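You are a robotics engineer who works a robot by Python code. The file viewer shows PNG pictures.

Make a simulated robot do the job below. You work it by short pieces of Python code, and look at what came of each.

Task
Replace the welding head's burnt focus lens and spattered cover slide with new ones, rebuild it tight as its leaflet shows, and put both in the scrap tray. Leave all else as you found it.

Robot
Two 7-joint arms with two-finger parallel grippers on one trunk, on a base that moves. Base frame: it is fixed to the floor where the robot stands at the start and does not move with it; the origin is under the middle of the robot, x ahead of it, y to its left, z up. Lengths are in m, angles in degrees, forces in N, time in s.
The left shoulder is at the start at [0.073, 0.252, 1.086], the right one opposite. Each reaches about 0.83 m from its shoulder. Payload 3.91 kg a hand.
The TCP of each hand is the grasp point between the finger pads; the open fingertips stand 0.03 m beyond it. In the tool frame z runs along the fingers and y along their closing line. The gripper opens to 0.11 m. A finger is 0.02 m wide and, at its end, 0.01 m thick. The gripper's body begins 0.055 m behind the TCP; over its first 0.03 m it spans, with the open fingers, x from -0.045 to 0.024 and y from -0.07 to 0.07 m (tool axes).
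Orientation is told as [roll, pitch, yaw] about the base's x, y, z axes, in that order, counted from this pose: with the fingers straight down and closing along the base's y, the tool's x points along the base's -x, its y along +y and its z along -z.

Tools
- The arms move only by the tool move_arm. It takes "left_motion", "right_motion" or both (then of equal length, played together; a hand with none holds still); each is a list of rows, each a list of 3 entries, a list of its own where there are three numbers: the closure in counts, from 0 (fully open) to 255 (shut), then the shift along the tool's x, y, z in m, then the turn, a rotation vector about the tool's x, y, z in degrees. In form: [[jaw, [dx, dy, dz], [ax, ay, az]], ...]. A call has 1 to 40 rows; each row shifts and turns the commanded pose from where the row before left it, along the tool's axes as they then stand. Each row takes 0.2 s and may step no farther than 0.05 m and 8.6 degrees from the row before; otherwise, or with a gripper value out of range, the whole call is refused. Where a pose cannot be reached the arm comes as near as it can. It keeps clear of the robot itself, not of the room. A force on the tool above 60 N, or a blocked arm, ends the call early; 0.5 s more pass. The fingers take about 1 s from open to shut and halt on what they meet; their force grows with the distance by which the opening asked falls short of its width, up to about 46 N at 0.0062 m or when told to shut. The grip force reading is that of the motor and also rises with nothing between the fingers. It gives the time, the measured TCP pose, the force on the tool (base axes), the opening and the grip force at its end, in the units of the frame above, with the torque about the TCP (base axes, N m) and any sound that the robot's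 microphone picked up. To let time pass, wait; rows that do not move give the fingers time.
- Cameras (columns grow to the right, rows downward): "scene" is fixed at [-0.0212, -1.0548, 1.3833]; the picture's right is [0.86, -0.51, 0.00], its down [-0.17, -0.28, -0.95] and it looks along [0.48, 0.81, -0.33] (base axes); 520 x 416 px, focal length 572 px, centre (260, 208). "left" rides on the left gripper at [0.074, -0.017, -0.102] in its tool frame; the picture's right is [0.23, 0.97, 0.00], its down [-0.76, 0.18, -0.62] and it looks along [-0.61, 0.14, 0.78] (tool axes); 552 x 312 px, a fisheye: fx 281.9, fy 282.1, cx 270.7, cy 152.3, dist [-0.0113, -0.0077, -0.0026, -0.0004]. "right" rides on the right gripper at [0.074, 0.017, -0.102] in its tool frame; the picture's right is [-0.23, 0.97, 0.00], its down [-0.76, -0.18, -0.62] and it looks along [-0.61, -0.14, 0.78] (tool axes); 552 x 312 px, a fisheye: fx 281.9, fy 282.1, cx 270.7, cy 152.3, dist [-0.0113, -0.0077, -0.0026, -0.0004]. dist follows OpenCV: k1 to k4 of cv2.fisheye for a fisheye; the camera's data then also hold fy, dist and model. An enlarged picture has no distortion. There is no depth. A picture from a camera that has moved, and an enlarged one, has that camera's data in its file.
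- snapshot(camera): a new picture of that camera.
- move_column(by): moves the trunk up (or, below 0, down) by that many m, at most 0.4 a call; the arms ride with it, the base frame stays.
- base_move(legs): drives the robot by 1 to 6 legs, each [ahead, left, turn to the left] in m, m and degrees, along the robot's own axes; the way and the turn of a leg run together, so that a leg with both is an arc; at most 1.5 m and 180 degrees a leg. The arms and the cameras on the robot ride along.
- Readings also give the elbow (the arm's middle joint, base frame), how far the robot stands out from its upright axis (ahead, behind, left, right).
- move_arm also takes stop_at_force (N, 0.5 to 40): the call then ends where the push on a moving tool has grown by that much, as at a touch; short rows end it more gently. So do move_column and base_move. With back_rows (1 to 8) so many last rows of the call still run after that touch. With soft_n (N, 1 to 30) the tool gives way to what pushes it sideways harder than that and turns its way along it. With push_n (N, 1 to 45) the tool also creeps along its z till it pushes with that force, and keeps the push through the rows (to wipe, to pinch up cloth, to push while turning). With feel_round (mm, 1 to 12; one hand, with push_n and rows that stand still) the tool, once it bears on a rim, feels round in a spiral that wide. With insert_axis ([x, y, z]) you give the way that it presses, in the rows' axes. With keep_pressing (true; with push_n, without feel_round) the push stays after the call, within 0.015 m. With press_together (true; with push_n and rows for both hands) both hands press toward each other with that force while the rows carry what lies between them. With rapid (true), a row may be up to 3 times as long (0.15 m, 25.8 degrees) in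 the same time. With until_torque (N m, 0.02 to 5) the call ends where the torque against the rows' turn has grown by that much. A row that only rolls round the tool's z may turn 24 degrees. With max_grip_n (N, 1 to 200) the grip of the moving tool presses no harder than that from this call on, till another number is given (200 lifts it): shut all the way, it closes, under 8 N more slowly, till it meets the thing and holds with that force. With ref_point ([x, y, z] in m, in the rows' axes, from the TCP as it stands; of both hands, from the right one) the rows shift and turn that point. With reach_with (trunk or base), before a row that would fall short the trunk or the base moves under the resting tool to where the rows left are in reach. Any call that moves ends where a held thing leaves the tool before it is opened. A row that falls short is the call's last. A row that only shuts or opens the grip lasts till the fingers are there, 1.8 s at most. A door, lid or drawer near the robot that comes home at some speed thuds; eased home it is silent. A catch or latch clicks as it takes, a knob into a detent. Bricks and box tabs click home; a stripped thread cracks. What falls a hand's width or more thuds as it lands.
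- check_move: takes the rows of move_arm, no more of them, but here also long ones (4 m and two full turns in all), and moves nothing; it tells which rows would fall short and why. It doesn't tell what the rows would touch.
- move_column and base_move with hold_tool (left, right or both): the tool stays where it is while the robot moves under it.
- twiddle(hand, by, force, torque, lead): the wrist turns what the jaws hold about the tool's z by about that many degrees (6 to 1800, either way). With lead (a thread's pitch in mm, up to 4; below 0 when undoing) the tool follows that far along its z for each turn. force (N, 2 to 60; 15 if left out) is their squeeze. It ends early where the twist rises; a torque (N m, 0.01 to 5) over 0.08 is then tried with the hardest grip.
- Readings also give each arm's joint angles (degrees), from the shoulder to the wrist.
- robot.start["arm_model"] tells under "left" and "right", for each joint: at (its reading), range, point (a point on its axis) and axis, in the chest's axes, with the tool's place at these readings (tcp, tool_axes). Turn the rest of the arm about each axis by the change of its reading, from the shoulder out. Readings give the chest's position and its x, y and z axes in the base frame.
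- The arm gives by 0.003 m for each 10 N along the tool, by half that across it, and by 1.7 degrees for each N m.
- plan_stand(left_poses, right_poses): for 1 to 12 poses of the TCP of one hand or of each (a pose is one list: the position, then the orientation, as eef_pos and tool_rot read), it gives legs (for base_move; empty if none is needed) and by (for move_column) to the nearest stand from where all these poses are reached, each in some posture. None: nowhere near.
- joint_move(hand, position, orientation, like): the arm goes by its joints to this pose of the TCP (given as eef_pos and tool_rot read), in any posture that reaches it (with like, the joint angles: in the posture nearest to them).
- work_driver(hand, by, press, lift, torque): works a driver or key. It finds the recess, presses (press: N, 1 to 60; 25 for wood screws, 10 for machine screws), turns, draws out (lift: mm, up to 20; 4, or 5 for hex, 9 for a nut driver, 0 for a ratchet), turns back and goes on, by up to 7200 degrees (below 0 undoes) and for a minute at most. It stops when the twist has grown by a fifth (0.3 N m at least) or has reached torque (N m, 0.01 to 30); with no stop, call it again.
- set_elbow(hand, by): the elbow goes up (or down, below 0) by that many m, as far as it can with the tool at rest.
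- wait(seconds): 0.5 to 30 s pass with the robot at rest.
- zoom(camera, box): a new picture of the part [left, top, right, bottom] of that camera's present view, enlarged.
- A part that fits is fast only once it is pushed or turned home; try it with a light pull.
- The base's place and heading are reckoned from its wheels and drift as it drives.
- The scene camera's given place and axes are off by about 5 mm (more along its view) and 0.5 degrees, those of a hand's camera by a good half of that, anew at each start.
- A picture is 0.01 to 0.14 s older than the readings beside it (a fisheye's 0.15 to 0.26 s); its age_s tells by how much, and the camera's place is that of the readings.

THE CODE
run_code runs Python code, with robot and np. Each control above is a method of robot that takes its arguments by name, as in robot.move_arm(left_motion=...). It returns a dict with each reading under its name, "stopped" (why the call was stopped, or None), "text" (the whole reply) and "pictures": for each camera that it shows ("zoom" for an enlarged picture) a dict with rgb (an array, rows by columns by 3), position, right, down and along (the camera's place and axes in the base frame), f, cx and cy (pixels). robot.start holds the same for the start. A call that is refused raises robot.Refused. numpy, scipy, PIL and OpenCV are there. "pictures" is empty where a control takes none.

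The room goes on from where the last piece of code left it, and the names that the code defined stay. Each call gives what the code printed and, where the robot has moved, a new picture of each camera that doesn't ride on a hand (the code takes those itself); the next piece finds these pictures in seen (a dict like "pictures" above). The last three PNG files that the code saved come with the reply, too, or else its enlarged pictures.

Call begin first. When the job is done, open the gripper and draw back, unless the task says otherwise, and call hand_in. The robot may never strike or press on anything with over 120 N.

Request:
begin()

```text
The code runs in /workdir/runs/start0.
time: 0.0
left_eef_pos: [0.3564, 0.0765, 1.2459]
left_tool_rot: [-0.1, 0.0, 0.0]
left_force: [-0.8, -0.5, 0.2]
left_ft_torque: [-0.02, 0.0, 0.01]
left_opening: 0.1098
left_grip_force: 0.0
left_joint angles: [158.0, 21.1, -71.6, 93.2, 130.6, -115.2, 87.5]
left_elbow: [0.3223, 0.3473, 1.29]
right_eef_pos: [0.3013, -0.2074, 1.2576]
right_tool_rot: [0.1, 0.0, 0.0]
right_force: [-0.2, -0.3, -0.2]
right_ft_torque: [0.02, -0.01, 0.02]
right_opening: 0.1099
right_grip_force: 0.0
right_joint angles: [21.3, 139.8, 60.1, 107.0, -28.2, 103.3, -122.4]
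right_elbow: [0.1335, -0.4479, 1.3518]
trunk travel left (down, up): [-0.35, 0.164]
robot x, y, heading: [-0.0016, 0.0006, 0.0]
stands out: [0.414, 0.306, 0.417, 0.524]
chest position: [0.0557, 0.0011, 1.0965]
chest axes: [[0.8595, 0.0, -0.5112], [0.0, 1.0, 0.0], [0.5112, 0.0, 0.8595]]
at 0 s; pictures: scene
```

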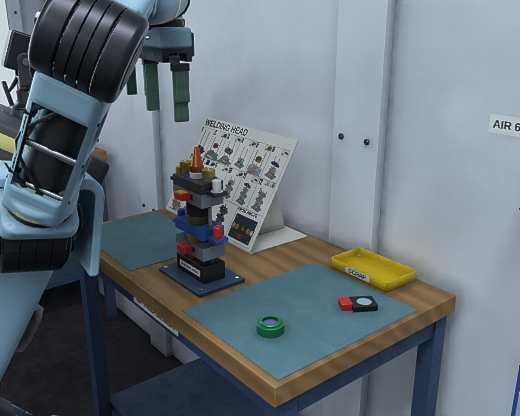

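```python
from PIL import Image
def save(p,name,scale=1):
    im=Image.fromarray(np.asarray(p['rgb']).astype(np.uint8))
    if scale!=1: im=im.resize((int(im.width*scale),int(im.height*scale)),Image.LANCZOS)
    im.save(name)
r=robot.zoom(camera='scene',box=[190,110,310,260]); save(r['pictures']['zoom'],'a.png')
print({k:v for k,v in r['pictures']['zoom'].items() if k!='rgb'}, r['pictures']['zoom']['rgb'].shape)
r=robot.zoom(camera='scene',box=[140,140,260,300]); save(r['pictures']['zoom'],'b.png')
r1=robot.snapshot(camera='left'); r2=robot.snapshot(camera='right')
Image.fromarray(np.vstack([r1['pictures']['left']['rgb'],r2['pictures']['right']['rgb']])).resize((1104,1248)).save('c.png')
print(r1['text']); print({k:v for k,v in r1['pictures']['left'].items() if k!='rgb'})
print(robot.start.keys()); print(robot.start['arm_model'])
```

```text
{'position': array([-0.0212, -1.0548,  1.3833]), 'right': array([ 0.8623, -0.5064,  0.    ]), 'down': array([-0.1654, -0.2817, -0.9451]), 'along': array([ 0.4786,  0.815 , -0.3267]), 'f': 1584.9, 'cx': 287.7, 'cy': 271.8, 'age_s': 0.029} (416, 520, 3)
taken
{'position': array([0.2832, 0.0596, 1.3479]), 'right': array([-2.275e-01,  9.738e-01,  2.000e-04]), 'down': array([0.7624, 0.1779, 0.6222]), 'along': array([ 0.6058,  0.1417, -0.7829]), 'f': 281.9, 'cx': 270.7, 'cy': 152.3, 'fy': 282.1, 'dist': array([-0.0113, -0.0077, -0.0026, -0.0004]), 'model': 'fisheye', 'age_s': 0.2}
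dict_keys(['stopped', 'text', 'time', 'left_eef_pos', 'left_tool_rot', 'left_force', 'left_ft_torque', 'left_opening', 'left_grip_force', 'left_joint angles', 'left_elbow', 'right_eef_pos', 'right_tool_rot', 'right_force', 'right_ft_torque', 'right_opening', 'right_grip_force', 'right_joint angles', 'right_elbow', 'trunk travel left (down, up)', 'robot x, y, heading', 'stands out', 'chest position', 'chest axes', 'pictures', 'arm_model'])
{'left': {'at': [158.0, 21.14, -71.64, 93.25, 130.64, -115.17, 87.47], 'range': [[-66.0, 170.0], [-23.0, 147.0], [-147.0, 147.0], [2.0, 144.0], [-164.0, 164.0], [-115.0, 115.0], [-172.0, 172.0]], 'point': [[0.02, 0.182, 0.0], [0.02, 0.252, 0.0], [0.0549, 0.288, 0.0863], [0.1314, 0.3455, 0.3009], [0.1236, 0.2659, 0.3654], [0.0853, 0.077, 0.446], [0.1134, 0.077, 0.3987]], 'axis': [[0.0, -1.0, 0.0], [-0.9272, 0.0, 0.3747], [-0.3495, -0.3606, -0.8648], [0.9225, -0.2937, -0.2503], [0.1833, 0.9043, -0.3856], [-0.8585, -0.0439, -0.5109], [-0.5114, -0.0002, 0.8594]], 'slides': [False, False, False, False, False, False, False], 'tcp': [0.1824, 0.077, 0.2827], 'tool_axes': [[-0.8594, 0.0003, -0.5114], [0.0002, 1.0, 0.0003], [0.5114, 0.0002, -0.8594]]}, 'right': {'at': [21.32, 139.79, 60.12, 106.99, -28.17, 103.3, -122.38], 'range': [[-66.0, 170.0], [-23.0, 147.0], [-147.0, 147.0], [2.0, 144.0], [-164.0, 164.0], [-115.0, 115.0], [-172.0, 172.0]], 'point': [[0.02, -0.182, 0.0], [0.02, -0.252, 0.0], [-0.0077, -0.3165, 0.071], [-0.0646, -0.447, 0.2578], [-0.0378, -0.3789, 0.33], [0.0312, -0.2072, 0.427], [0.0594, -0.2072, 0.3797]], 'axis': [[0.0, -1.0, 0.0], [-0.9316, 0.0, -0.3636], [-0.2777, -0.6456, 0.7114], [-0.9246, 0.3805, -0.0156], [0.3304, 0.8219, 0.4641], [-0.7257, 0.5356, -0.4319], [0.5113, -0.0001, -0.8594]], 'slides': [False, False, False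, False, False, False, False], 'tcp': [0.1284, -0.2073, 0.2637], 'tool_axes': [[-0.8594, 0.0, -0.5113], [0.0001, 1.0, -0.0001], [0.5113, -0.0001, -0.8594]]}}
at 0 s; pictures: a.png, b.png, c.png
```

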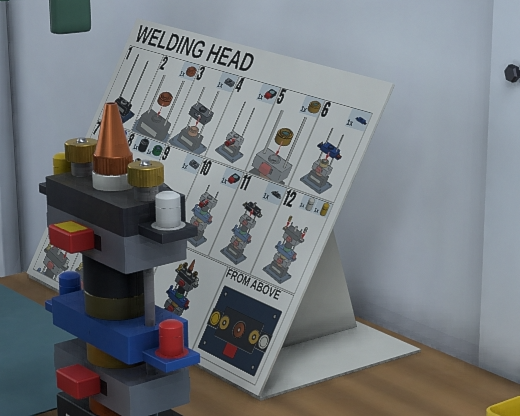

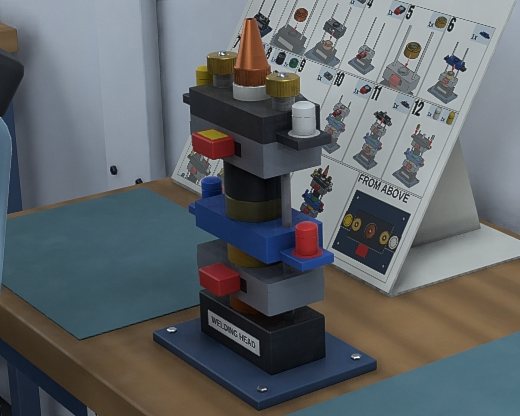

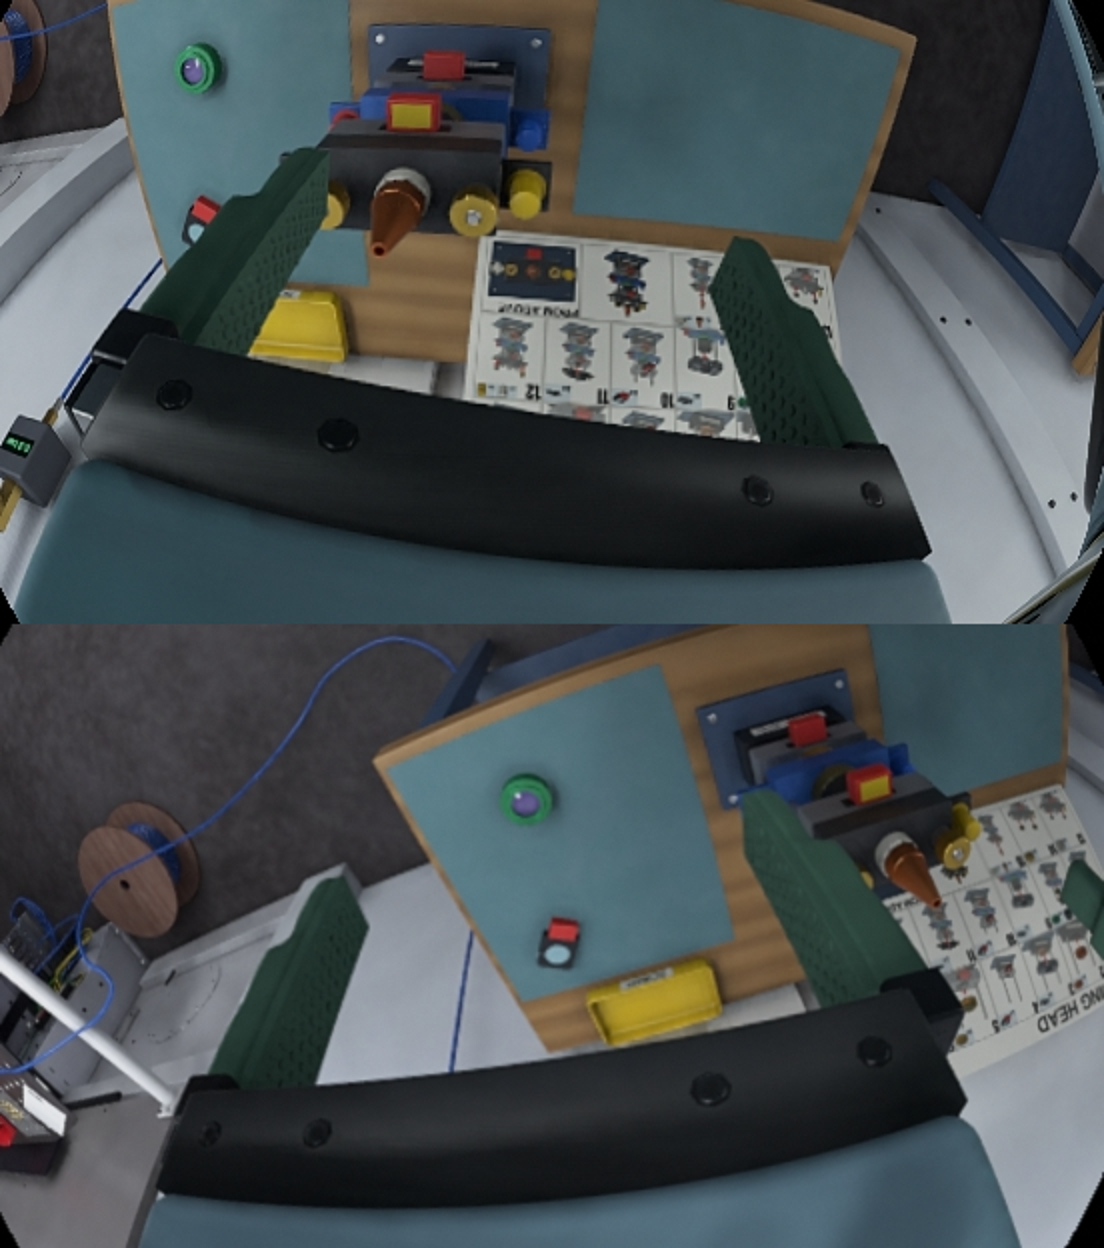

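```python
def zoom(cam,box,name=None,rot=False,scale=1):
    r=robot.zoom(camera=cam,box=[float(b) for b in box]); p=r['pictures']['zoom']
    if name:
        im=Image.fromarray(p['rgb'])
        if rot: im=im.rotate(180)
        if scale!=1: im=im.resize((int(im.width*scale),int(im.height*scale)),Image.LANCZOS)
        im.save(name)
    return p
zoom('scene',[195,120,285,190],'a.png',scale=2)
zoom('scene',[205,170,295,250],'b.png',scale=2)
zoom('left',[230,110,430,225],'c.png',rot=True,scale=2)
```

```text
at 0 s; pictures: a.png, b.png, c.png
```

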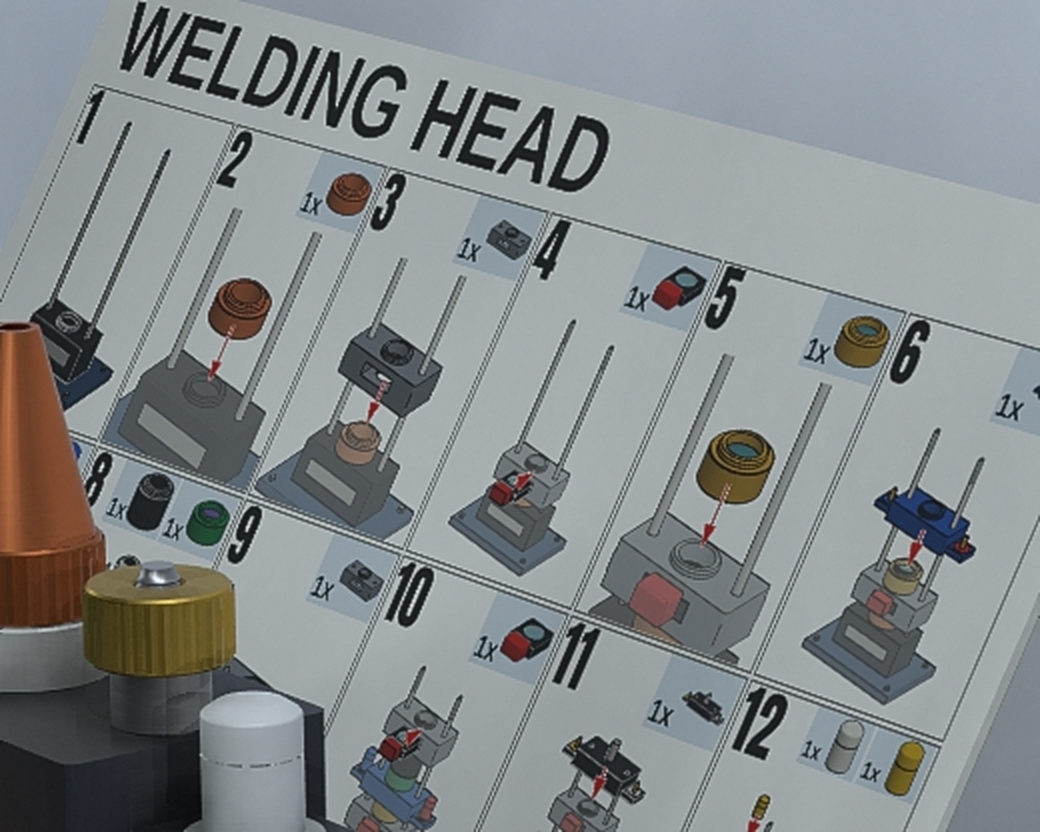

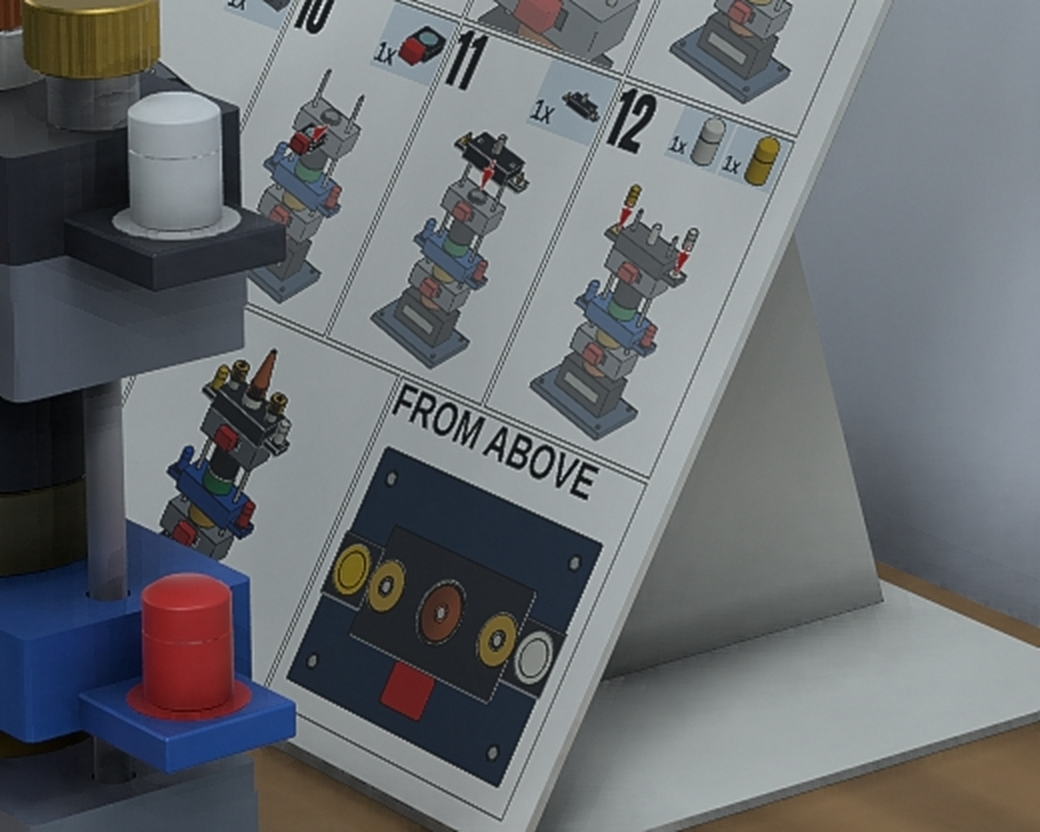

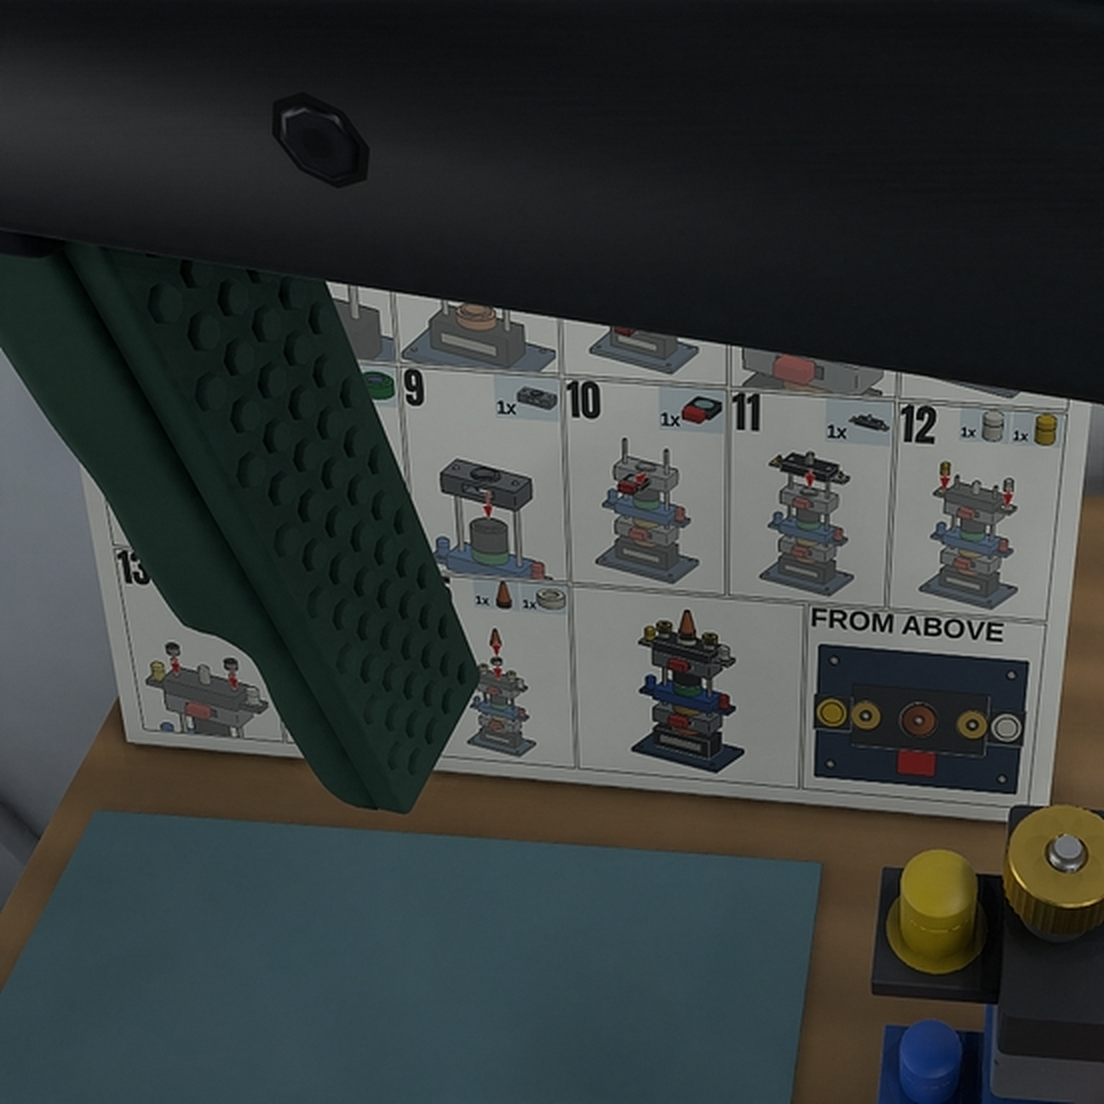

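```python
import cv2, time
from scipy.spatial.transform import Rotation as Rot
np.set_printoptions(precision=4,suppress=True,linewidth=160)
R0=np.diag([-1.,1,-1])
def rpy2R(rpy): return Rot.from_euler('xyz',rpy,degrees=True).as_matrix()@R0
def R2rpy(R): return Rot.from_matrix(R@R0.T).as_euler('xyz',degrees=True)
def ray(p,u,v):
    x=(u-p['cx'])/p['f']; y=(v-p['cy'])/p.get('fy',p['f'])
    if p.get('model')=='fisheye':
        td=np.hypot(x,y); k=p['dist']; t=td
        for _ in range(20): t=td/(1+k[0]*t**2+k[1]*t**4+k[2]*t**6+k[3]*t**8)
        s=np.sin(t)/max(td,1e-9); d=np.array([x*s,y*s,np.cos(t)])
    else: d=np.array([x,y,1.])
    D=d[0]*np.array(p['right'])+d[1]*np.array(p['down'])+d[2]*np.array(p['along'])
    return np.array(p['position']),D/np.linalg.norm(D)
def proj(p,P):
    q=np.array(P,float)-np.array(p['position']); d=np.array([q@p['right'],q@p['down'],q@p['along']])
    if p.get('model')=='fisheye':
        r=np.hypot(d[0],d[1]); t=np.arctan2(r,d[2]); k=p['dist']; td=t*(1+k[0]*t**2+k[1]*t**4+k[2]*t**6+k[3]*t**8)
        x,y=d[0]/r*td,d[1]/r*td
    else: x,y=d[0]/d[2],d[1]/d[2]
    return np.array([p['cx']+p['f']*x,p['cy']+p.get('fy',p['f'])*y])
def tri(*rs):
    A=np.zeros((3,3));b=np.zeros(3)
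    for o,d in rs:
        M=np.eye(3)-np.outer(d,d);A+=M;b+=M@o
    P=np.linalg.solve(A,b)
    return P,np.array([np.linalg.norm(np.cross(P-o,d)) for o,d in rs])
def onz(p,u,v,z):
    o,d=ray(p,u,v); return o+d*(z-o[2])/d[2]
pl=r1['pictures']['left'];pr=r2['pictures']['right'];ps=robot.start['pictures']['scene']
print('nozzle tip',tri(ray(pl,379/2,250/2),ray(pr,938/2,(903-624)/2),ray(ps,196,147)))
print('lens',tri(ray(pl,196/2,70/2),ray(pr,526/2,(802-624)/2),ray(ps,270,321)))
print('nut L',tri(ray(pl,474/2,216/2),ray(pr,958/2,(854-624)/2)))
print('screw FR',tri(ray(pl,380/2,39/2),ray(pr,712/2,(717-624)/2),ray(ps,203,291)))
print('screw FL',tri(ray(pl,536/2,43/2),ray(pr,840/2,(685-624)/2),ray(ps,166,269)))
print('table corner',tri(ray(pr,375/2,(761-624)/2),ray(ps,276,390)))
print('slide',tri(ray(pr,558/2,(953-624)/2),ray(ps,364,301)))
for n,(u,v) in dict(a=(126,742),b=(1048,819),).items(): pass
print(onz(pl,480/2,236/2,0.85),onz(pl,830/2,266/2,0.85))
```

```text
nozzle tip (array([0.4503, 0.0153, 1.1167]), array([0.0033, 0.0038, 0.0028]))
lens (array([ 0.4637, -0.2617,  0.8403]), array([0.0044, 0.0023, 0.0021]))
nut L (array([0.4393, 0.0578, 1.0837]), array([0.0024, 0.0024]))
screw FR (array([ 0.417 , -0.0634,  0.8266]), array([0.0043, 0.0033, 0.0045]))
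screw FL (array([0.3949, 0.0819, 0.8259]), array([0.0045, 0.0051, 0.0024]))
table corner (array([ 0.3895, -0.4079,  0.8125]), array([0.0013, 0.0013]))
slide (array([ 0.6804, -0.2744,  0.8295]), array([0.0001, 0.0001]))
[0.5945 0.067  0.85  ] [0.535  0.4669 0.85  ]
at 0 s; pictures: none, as the robot has not moved
```

```python
S={'last':robot.start}
JAW={'left':0,'right':0}
def upd(r):
    if 'left_eef_pos' in r: S['last']=r
    return r
def pose(h):
    r=S['last']; return np.array(r[h+'_eef_pos'],float),rpy2R(r[h+'_tool_rot'])
def brief(r,h=None):
    for k in ([h] if h else ['left','right']):
        print(k,'pos',np.array(r[k+'_eef_pos']),'rot',r[k+'_tool_rot'],'F',r[k+'_force'],'T',r[k+'_ft_torque'],'open',r[k+'_opening'],'grip',r[k+'_grip_force'],'J',r[k+'_joint angles'])
    if r.get('stopped'): print('STOPPED',r['stopped'])
    known=('time','left_','right_','trunk','robot x','stands','chest')
    ex=[l for l in r['text'].split('\n') if not l.startswith(known)]
    if ex: print('  >>',' | '.join(ex))
def mkrows(p0,Ra,p1,Rb,jaw,step=0.04,astep=7.5,n=None):
    rv=Rot.from_matrix(Ra.T@Rb).as_rotvec(degrees=True); d=np.array(p1)-p0
    if n is None: n=max(1,int(np.ceil(max(np.linalg.norm(d)/step,np.linalg.norm(rv)/astep))))
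    rows=[];R=Ra.copy();dR=Rot.from_rotvec(rv/n,degrees=True).as_matrix()
    for i in range(n):
        rows.append([int(jaw),[float(x) for x in R.T@d/n],[float(x) for x in rv/n]]);R=R@dR
    return rows
def asR(R): 
    R=np.array(R,float); return rpy2R(R) if R.shape==(3,) else R
def chk(h,p,R=None):
    p0,Ra=pose(h); Rb=Ra if R is None else asR(R)
    r=robot.check_move(**{h+'_motion':mkrows(p0,Ra,p,Rb,JAW[h],0.05,8.5)}); print(r['text']); return r
def go(h,p=None,R=None,jaw=None,step=0.04,astep=7.5,hold=0,quiet=False,**kw):
    p0,Ra=pose(h); Rb=Ra if R is None else asR(R); p=p0 if p is None else np.array(p,float)
    if jaw is not None: JAW[h]=jaw
    rows=mkrows(p0,Ra,p,Rb,JAW[h],step,astep)+[[int(JAW[h]),[0,0,0],[0,0,0]]]*hold
    while rows:
        r=upd(robot.move_arm(**{h+'_motion':rows[:40]},**kw)); rows=rows[40:]
        if r.get('stopped'): break
    if not quiet or r.get('stopped'): brief(r,h)
    return r
def snap(cam,name=None,rot=False,scale=2):
    p=robot.snapshot(camera=cam)['pictures'][cam]
    if name:
        im=Image.fromarray(p['rgb'])
        if rot: im=im.rotate(180)
        im.resize((int(im.width*scale),int(im.height*scale)),Image.LANCZOS).save(name)
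    return p
chk('left',[0.40,0.27,1.22],[0,-30,0])
chk('left',[0.40,0.27,1.20],[0,-45,0])
print(robot.start['left_eef_pos'])
```

```text
every row is in reach
every row is in reach
[0.3564, 0.0765, 1.2459]
at 0 s; pictures: scene
```

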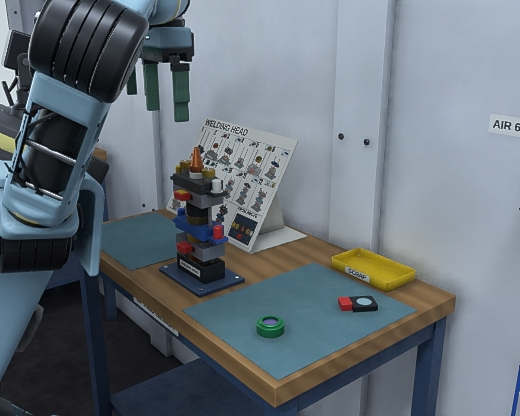

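```python
go('left',[0.42,0.27,1.22],[0,-40,0])
p=snap('left','a.png',rot=True)
```

```text
left pos [0.4208 0.2715 1.2177] rot [0.5, -40.1, -0.6] F [0.2, -0.7, 0.1] T [0.01, -0.01, 0.01] open 0.1098 grip 0.2 J [151.6, 58.9, -66.1, 123.1, 94.7, -106.1, 63.5]
  >> left joints allow a turn about the tool's z of: [230.0, -110.0]
at 2 s; pictures: scene, a.png
```

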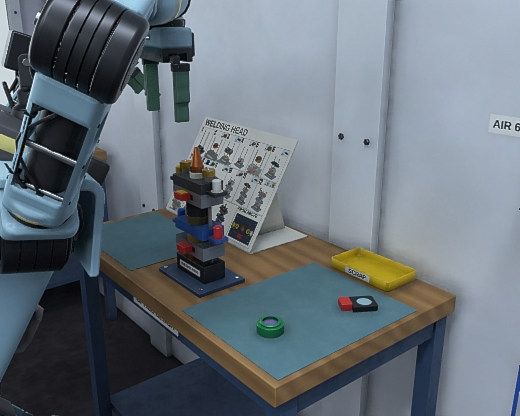

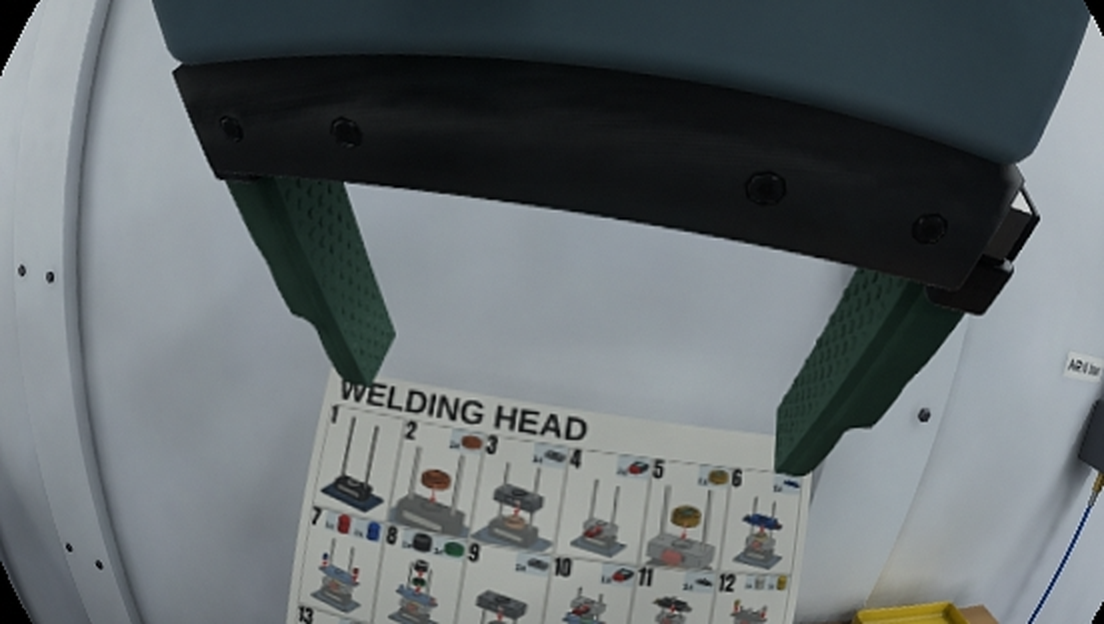

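```python
go('left',[0.43,0.27,1.08],[0,-32,0])
p=snap('left','a.png',rot=True)
```

```text
left pos [0.4295 0.2677 1.0828] rot [-0.3, -31.8, 0.5] F [-0.3, 0.2, 0.3] T [0.01, -0.02, 0.0] open 0.1098 grip 0.0 J [136.3, 65.0, -72.5, 135.0, 87.2, -96.6, 69.2]
  >> left joints allow a turn about the tool's z of: [240.0, -100.0]
at 3 s; pictures: scene, a.png
```

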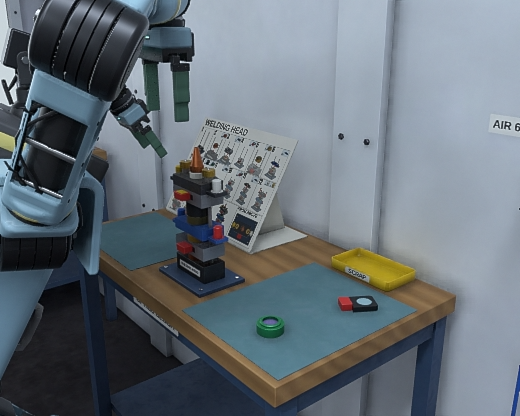

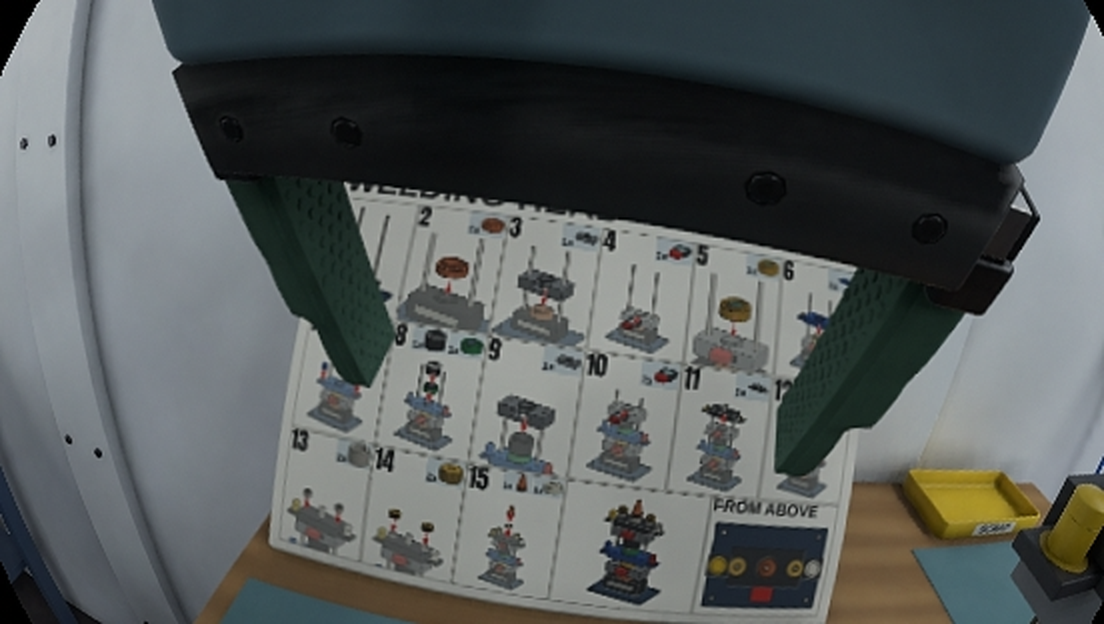

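```python
def zr(cam,box,name,scale=1):  # box in the 2x rotated picture
    l,t,r,b=box
    return zoom(cam,[552-r/2,312-b/2,552-l/2,312-t/2],name,rot=True,scale=scale)
pz=zr('left',[380,315,600,480],'a.png',2); print(pz['rgb'].shape)
zr('left',[275,420,575,600],'b.png',2)
zr('left',[560,470,840,620],'c.png',2)
```

```text
(552, 552, 3)
at 3 s; pictures: a.png, b.png, c.png
```

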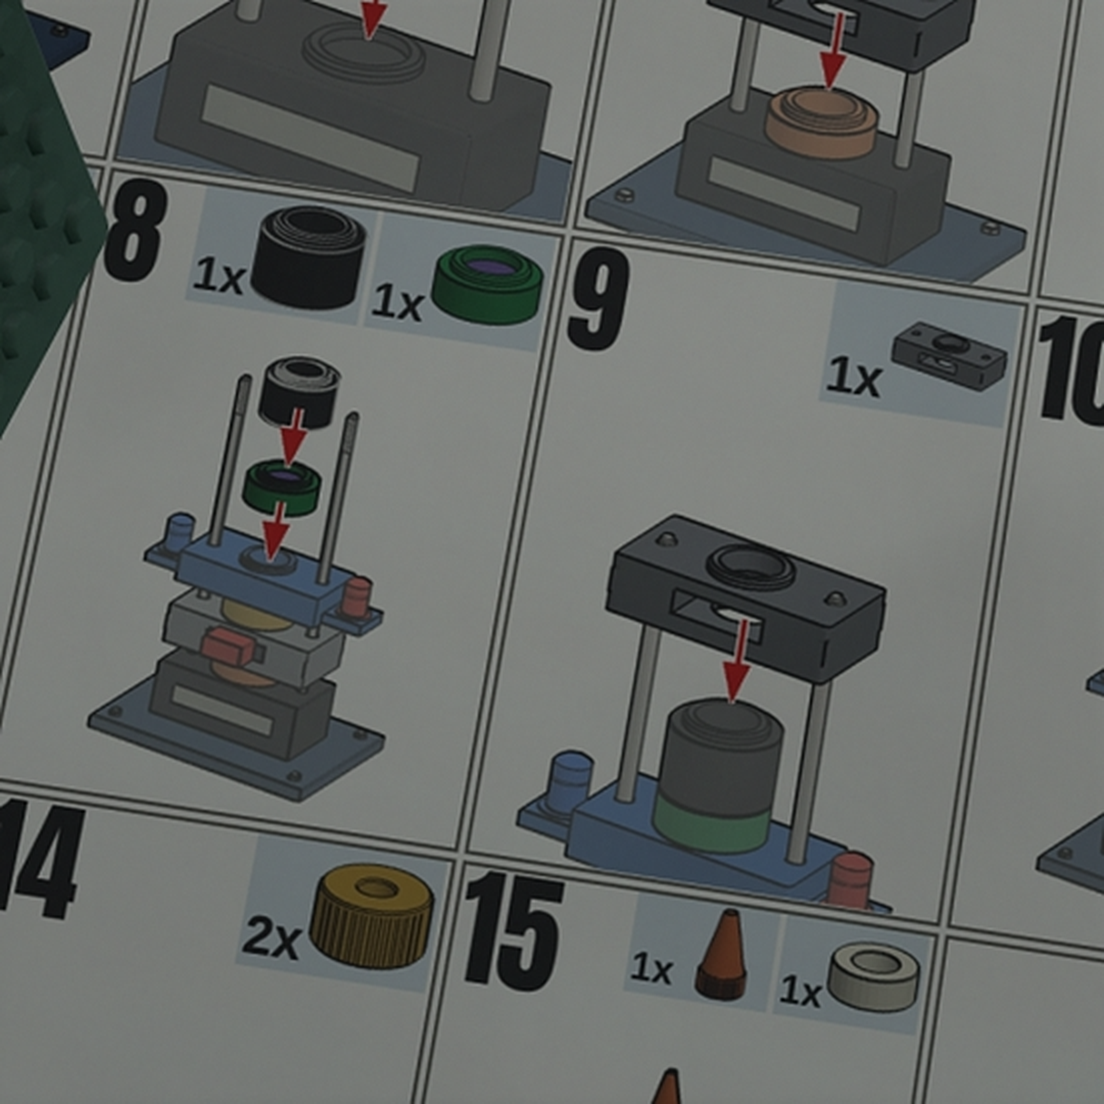

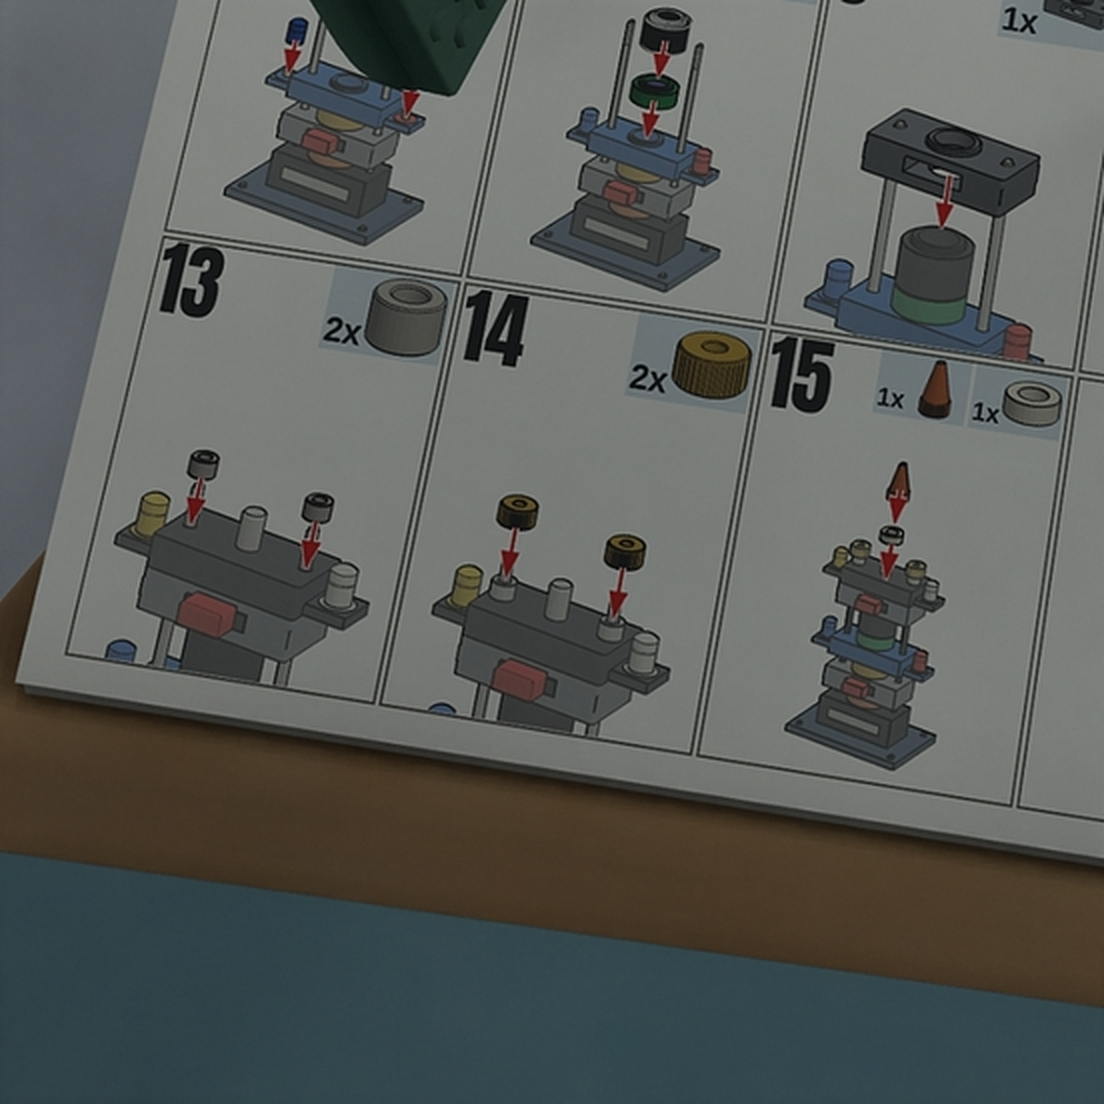

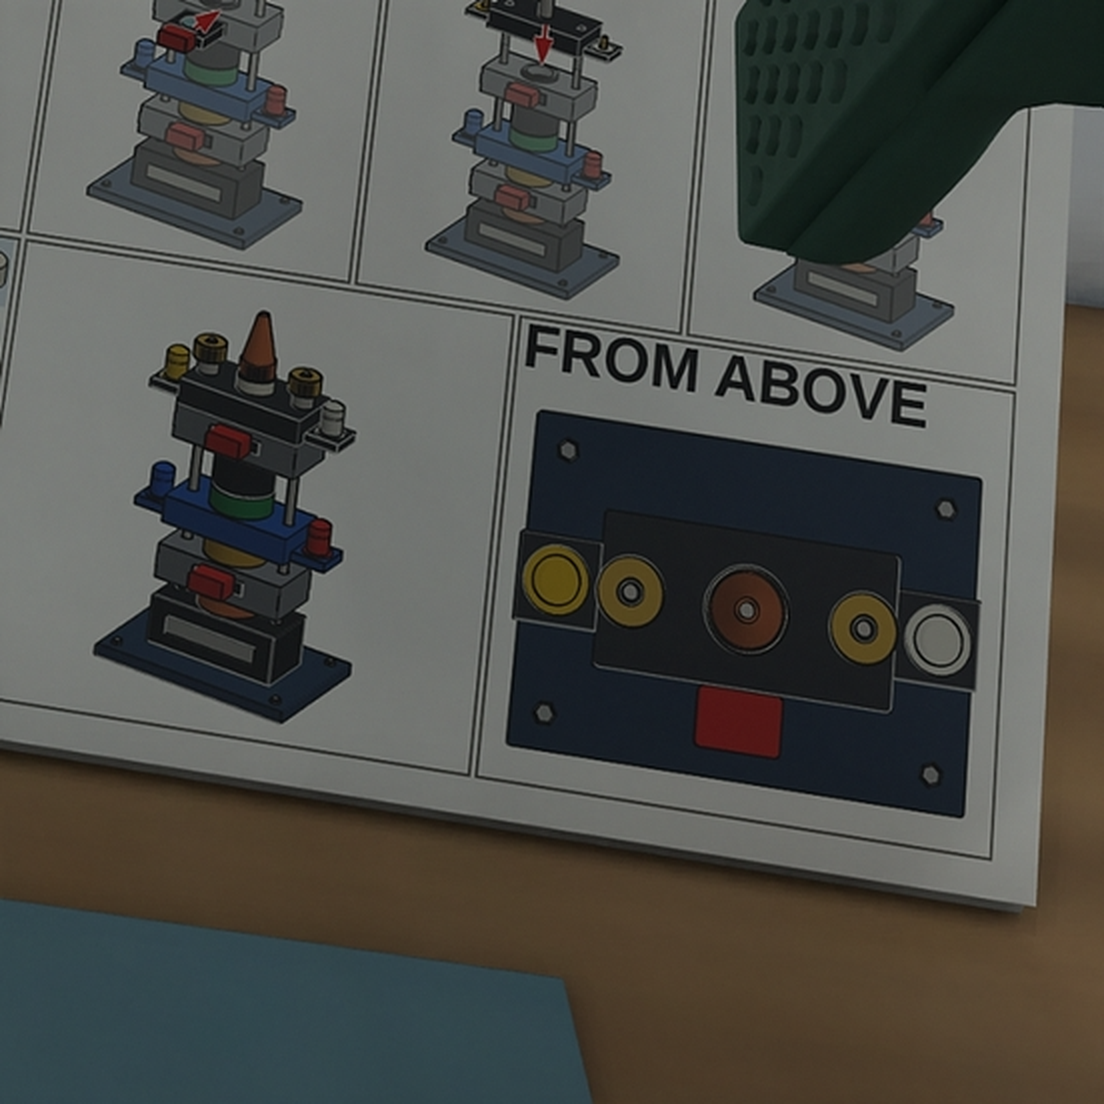

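```python
zoom('scene',[155,140,245,225],'a.png',scale=2)
zoom('scene',[155,215,245,300],'b.png',scale=2)
p1=zoom('scene',[120,275,200,345]);p2=zoom('scene',[235,295,305,350]);p3=zoom('scene',[325,275,395,330]);p4=zoom('scene',[325,230,425,300])
Image.fromarray(np.vstack([np.hstack([p1['rgb'],p2['rgb']]),np.hstack([p3['rgb'],p4['rgb']])])).save('c.png')
```

```text
at 3 s; pictures: a.png, b.png, c.png
```

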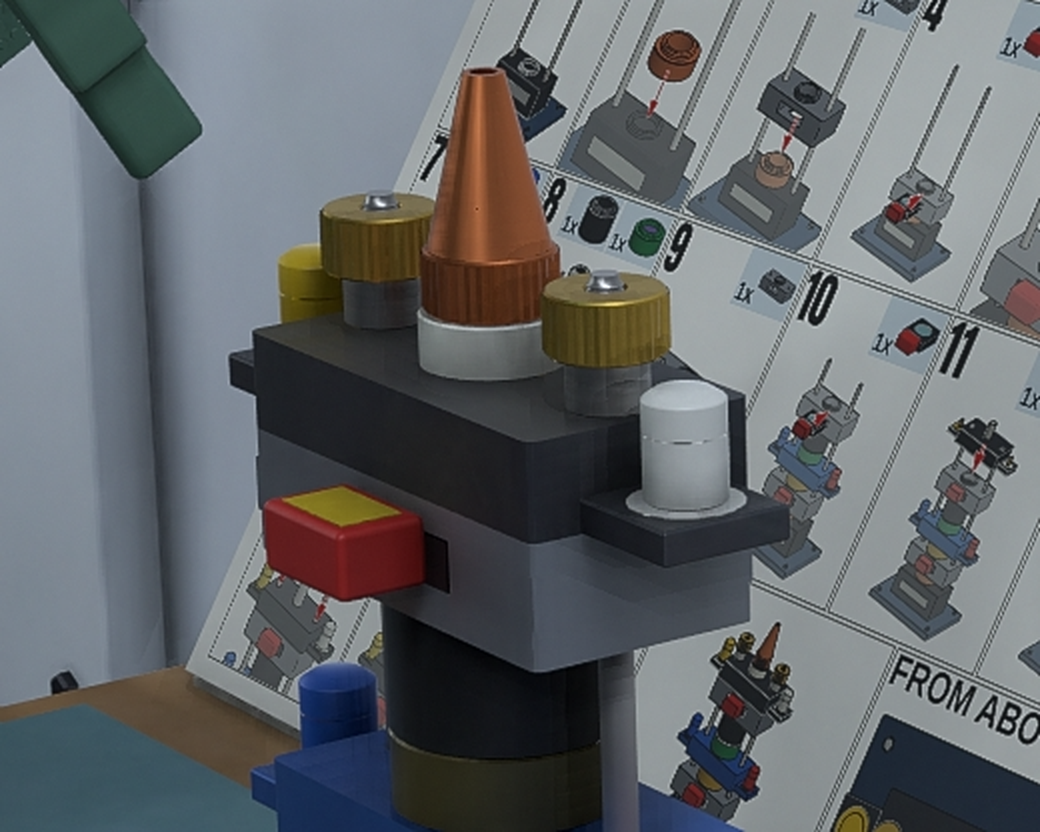

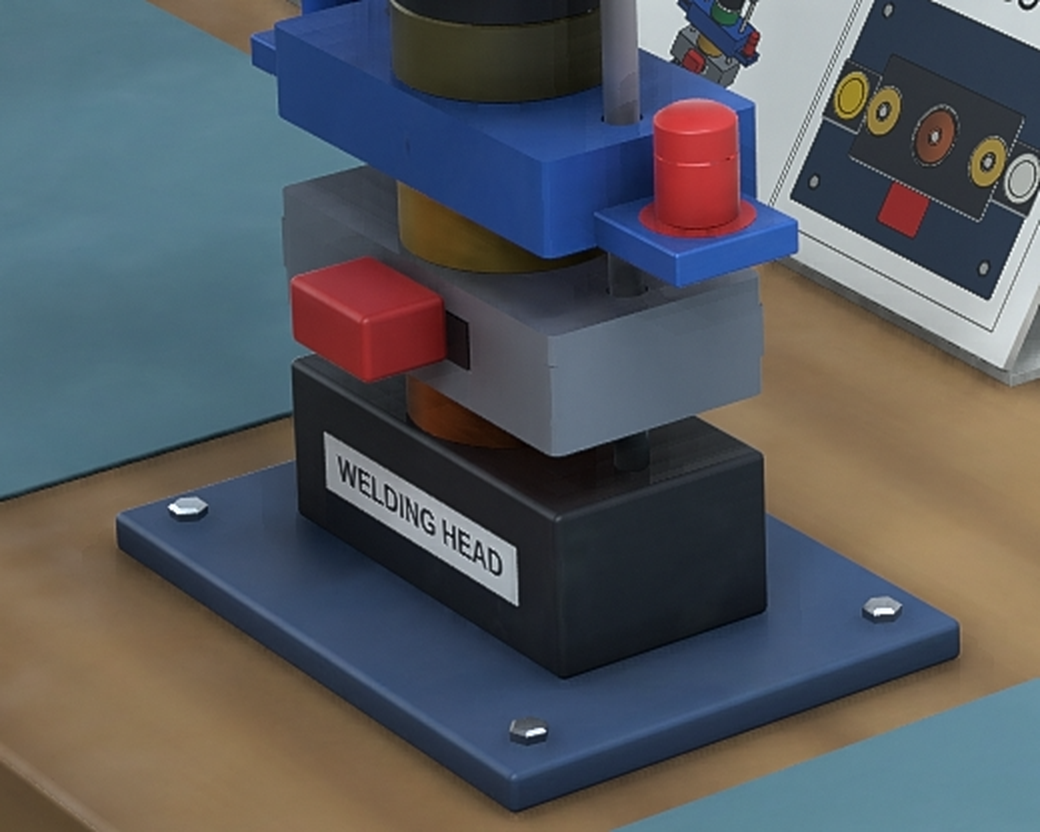

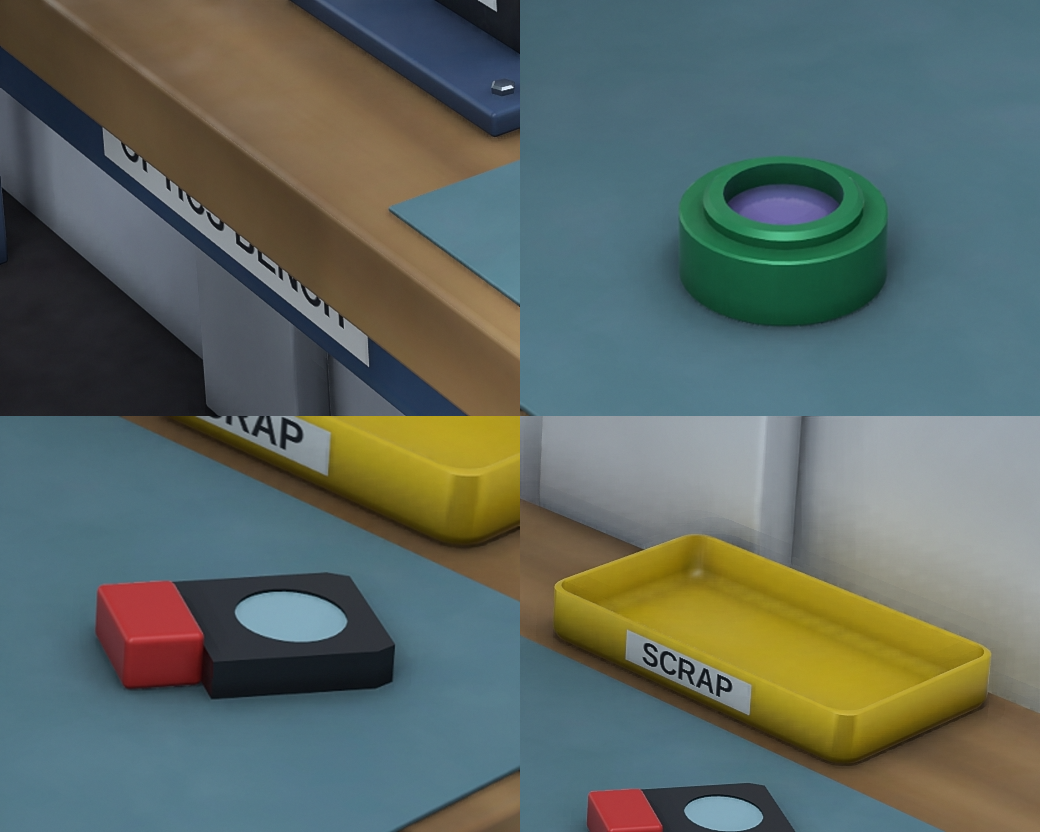

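```python
r=upd(robot.move_column(by=0.13)); print(r['text'])
for h in ['left','right']:
    for pz,yaw in [([0.45,0.015,1.20],99),([0.45,0.015,1.20],-81),([0.45,0.015,1.20],9)]:
        print(h,pz,yaw); chk(h,pz,[0,0,yaw])
```

```text
time: 5.2
left_eef_pos: [0.4318, 0.2689, 1.2108]
left_tool_rot: [-0.4, -31.9, 0.4]
left_force: [0.1, 0.0, -0.7]
left_ft_torque: [0.01, 0.0, 0.02]
left_opening: 0.1098
left_grip_force: 0.2
left_joint angles: [97.3, 56.8, -50.0, 128.3, 76.7, -106.2, 62.6]
left_elbow: [0.2341, 0.5186, 1.2161]
right_eef_pos: [0.3019, -0.2065, 1.3851]
right_tool_rot: [0.0, -0.1, 0.1]
right_force: [-0.9, 0.4, -0.6]
right_ft_torque: [0.01, 0.03, -0.04]
right_opening: 0.1099
right_grip_force: 0.1
right_joint angles: [2.5, 142.6, 56.1, 103.4, -31.6, 100.3, -127.5]
right_elbow: [0.1112, -0.4352, 1.4938]
trunk travel left (down, up): [-0.48, 0.034]
robot x, y, heading: [-0.0015, 0.0006, 0.0]
stands out: [0.456, 0.28, 0.593, 0.513]
chest position: [0.0121, 0.0007, 1.2314]
chest axes: [[0.9647, 0.0, -0.2633], [0.0, 1.0, 0.0], [0.2633, 0.0, 0.9647]]
left [0.45, 0.015, 1.2] 99
every row is in reach
left [0.45, 0.015, 1.2] -81
every row is in reach
left [0.45, 0.015, 1.2] 9
every row is in reach
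right [0.45, 0.015, 1.2] 99
right hand would fall short: row 5, 6, 7, 8, 9, 10, 11, 12 (row 5: joint 2 at its end (1 is at the shoulder); short by 0.027 m and 8.0 degrees; another posture of the arm reaches the last pose; with reach_with the robot looks for a place from which the rows are in reach)
right [0.45, 0.015, 1.2] -81
right hand would fall short: row 4, 5, 6, 7, 8, 9, 10 (row 4: joint 2 at its end (1 is at the shoulder); short by 0.02 m and 5.0 degrees; another posture of the arm reaches the last pose; with reach_with the robot looks for a place from which the rows are in reach)
right [0.45, 0.015, 1.2] 9
right hand would fall short: row 3, 4, 5, 6, 7 (row 3: joint 2 at its end (1 is at the shoulder); short by 0.028 m and 1.0 degrees; another posture of the arm reaches the last pose; with reach_with the robot looks for a place from which the rows are in reach)
at 5 s; pictures: scene
```

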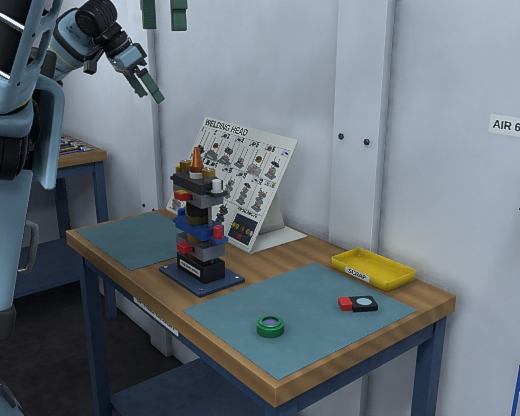

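```python
from scipy.optimize import least_squares
AM=robot.start['arm_model']
def fk(h,q,full=False):
    m=AM[h];T=np.eye(4);pts=[]
    for i in range(7):
        a=np.array(m['axis'][i]);a=a/np.linalg.norm(a);p=np.array(m['point'][i])
        pts.append((T@np.r_[p,1])[:3])
        R=Rot.from_rotvec(a*np.radians(q[i]-m['at'][i])).as_matrix();M=np.eye(4);M[:3,:3]=R;M[:3,3]=p-R@p;T=T@M
    C=np.array(S['last']['chest axes']).T;c=np.array(S['last']['chest position'])
    P=c+C@(T@np.r_[m['tcp'],1])[:3];R=C@T[:3,:3]@np.array(m['tool_axes']).T
    if full: return P,R,[c+C@x for x in pts]
    return P,R
for h in ['left','right']:
    P,R,pts=fk(h,S['last'][h+'_joint angles'],True);print(P,R2rpy(R),pts[3],S['last'][h+'_eef_pos'])
def ik(h,P,R,q0=None,w=0.002):
    rg=np.array(AM[h]['range']);mid=rg.mean(1);half=(rg[:,1]-rg[:,0])/2;R=asR(R)
    def f(q):
        p,r=fk(h,q);return np.r_[(p-P)*10,Rot.from_matrix(r@R.T).as_rotvec()*2,w*10*((q-mid)/half)**3]
    s=least_squares(f,np.clip(q0,rg[:,0]+.1,rg[:,1]-.1),bounds=(rg[:,0],rg[:,1]),x_scale=50)
    return s.x,np.linalg.norm(s.fun[:6]),np.min(np.minimum(s.x-rg[:,0],rg[:,1]-s.x))
def iks(h,P,R,n=10):
    rg=np.array(AM[h]['range']);out=[];rs=np.random.RandomState(0)
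    for i in range(n):
        q,e,m=ik(h,np.array(P),R,rs.uniform(rg[:,0],rg[:,1]))
        if e<0.01 and not any(np.abs(q-o[0]).max()<10 for o in out): out.append((q,m))
    for q,m in sorted(out,key=lambda x:-x[1]): print('  ',np.round(q),'margin',round(m),'elbow',fk(h,q,True)[2][3])
for P,rp in [([0.45,0.015,1.20],[0,0,9]),([0.45,0.015,1.0],[0,0,99]),([0.68,-0.27,0.86],[0,0,0]),([0.46,-0.26,0.86],[0,0,99])]:
    print(P,rp); iks('right',P,rp,8)
```

```text
[0.4311 0.2691 1.2107] [ -0.5465 -31.7954   0.5175] [0.2336 0.5187 1.2173] [0.4318, 0.2689, 1.2108]
[ 0.3029 -0.2068  1.3851] [-0.0662 -0.0941  0.1321] [ 0.1094 -0.4337  1.495 ] [0.3019, -0.2065, 1.3851]
[0.45, 0.015, 1.2] [0, 0, 9]
   [ 131.    8.  -96.   82.  -64.   92. -116.] margin 23 elbow [ 0.3331 -0.2699  1.3686]
   [129.   8. -93.  82. 113. -94.  65.] margin 21 elbow [ 0.3375 -0.2707  1.3586]
[0.45, 0.015, 1.0] [0, 0, 99]
   [ 111.    9. -104.   89.  -84.   77.  160.] margin 12 elbow [ 0.3636 -0.2746  1.2535]
[0.68, -0.27, 0.86] [0, 0, 0]
[0.46, -0.26, 0.86] [0, 0, 99]
   [  82.   48.  -89.   99. -108.   76.  134.] margin 38 elbow [ 0.2574 -0.4784  1.1313]
   [ 82.  48. -88.  99.  72. -77. -46.] margin 38 elbow [ 0.2566 -0.4783  1.1292]
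   [ 40. -20.  22.  99. 151. 113.  55.] margin 2 elbow [ 0.1903 -0.1461  0.9517]
   [  39.  -17.   19.   99.  -25. -115. -121.] margin 0 elbow [ 0.1871 -0.161   0.9447]
at 5 s; pictures: none, as the robot has not moved
```

```python
iks('right',[0.42,-0.28,1.15],[0,0,0],8)
r=go('right',[0.42,-0.30,1.17],[0,0,0])
r=go('left',[0.42,0.15,1.23],[0,-10,5],quiet=True)
r=go('left',[0.42,0.02,1.20],[0,0,9])
pA=snap('left','a.png',rot=True); pB=snap('right','b.png',rot=True)
```

```text
[ 127.   57.  -96.  113.  -75.   96. -124.] margin 19 elbow [ 0.2239 -0.5147  1.2982]
   [-28. 129.  51. 112. 116. -80.  50.] margin 18 elbow [ 0.2019 -0.495   1.3784]
   [ -28.  129.   51.  113.  -64.   80. -130.] margin 18 elbow [ 0.2016 -0.4946  1.3795]
right pos [ 0.4177 -0.304   1.1702] rot [0.0, 0.1, 0.1] F [0.1, 0.6, -0.1] T [0.01, 0.02, -0.02] open 0.1099 grip 0.0 J [-17.8, 130.8, 40.1, 111.0, -58.8, 78.3, -137.3]
  >> right joints allow a turn about the tool's z of: [320.0, -40.0]
left pos [0.4236 0.0213 1.2043] rot [0.0, -0.5, 9.0] F [0.8, -0.4, -0.5] T [0.01, -0.02, 0.02] open 0.1098 grip 0.0 J [122.1, 15.4, -82.7, 93.0, 106.9, -100.6, 89.1]
  >> left joints allow a turn about the tool's z of: [260.0, -120.0]
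at 11 s; pictures: scene, a.png, b.png
```

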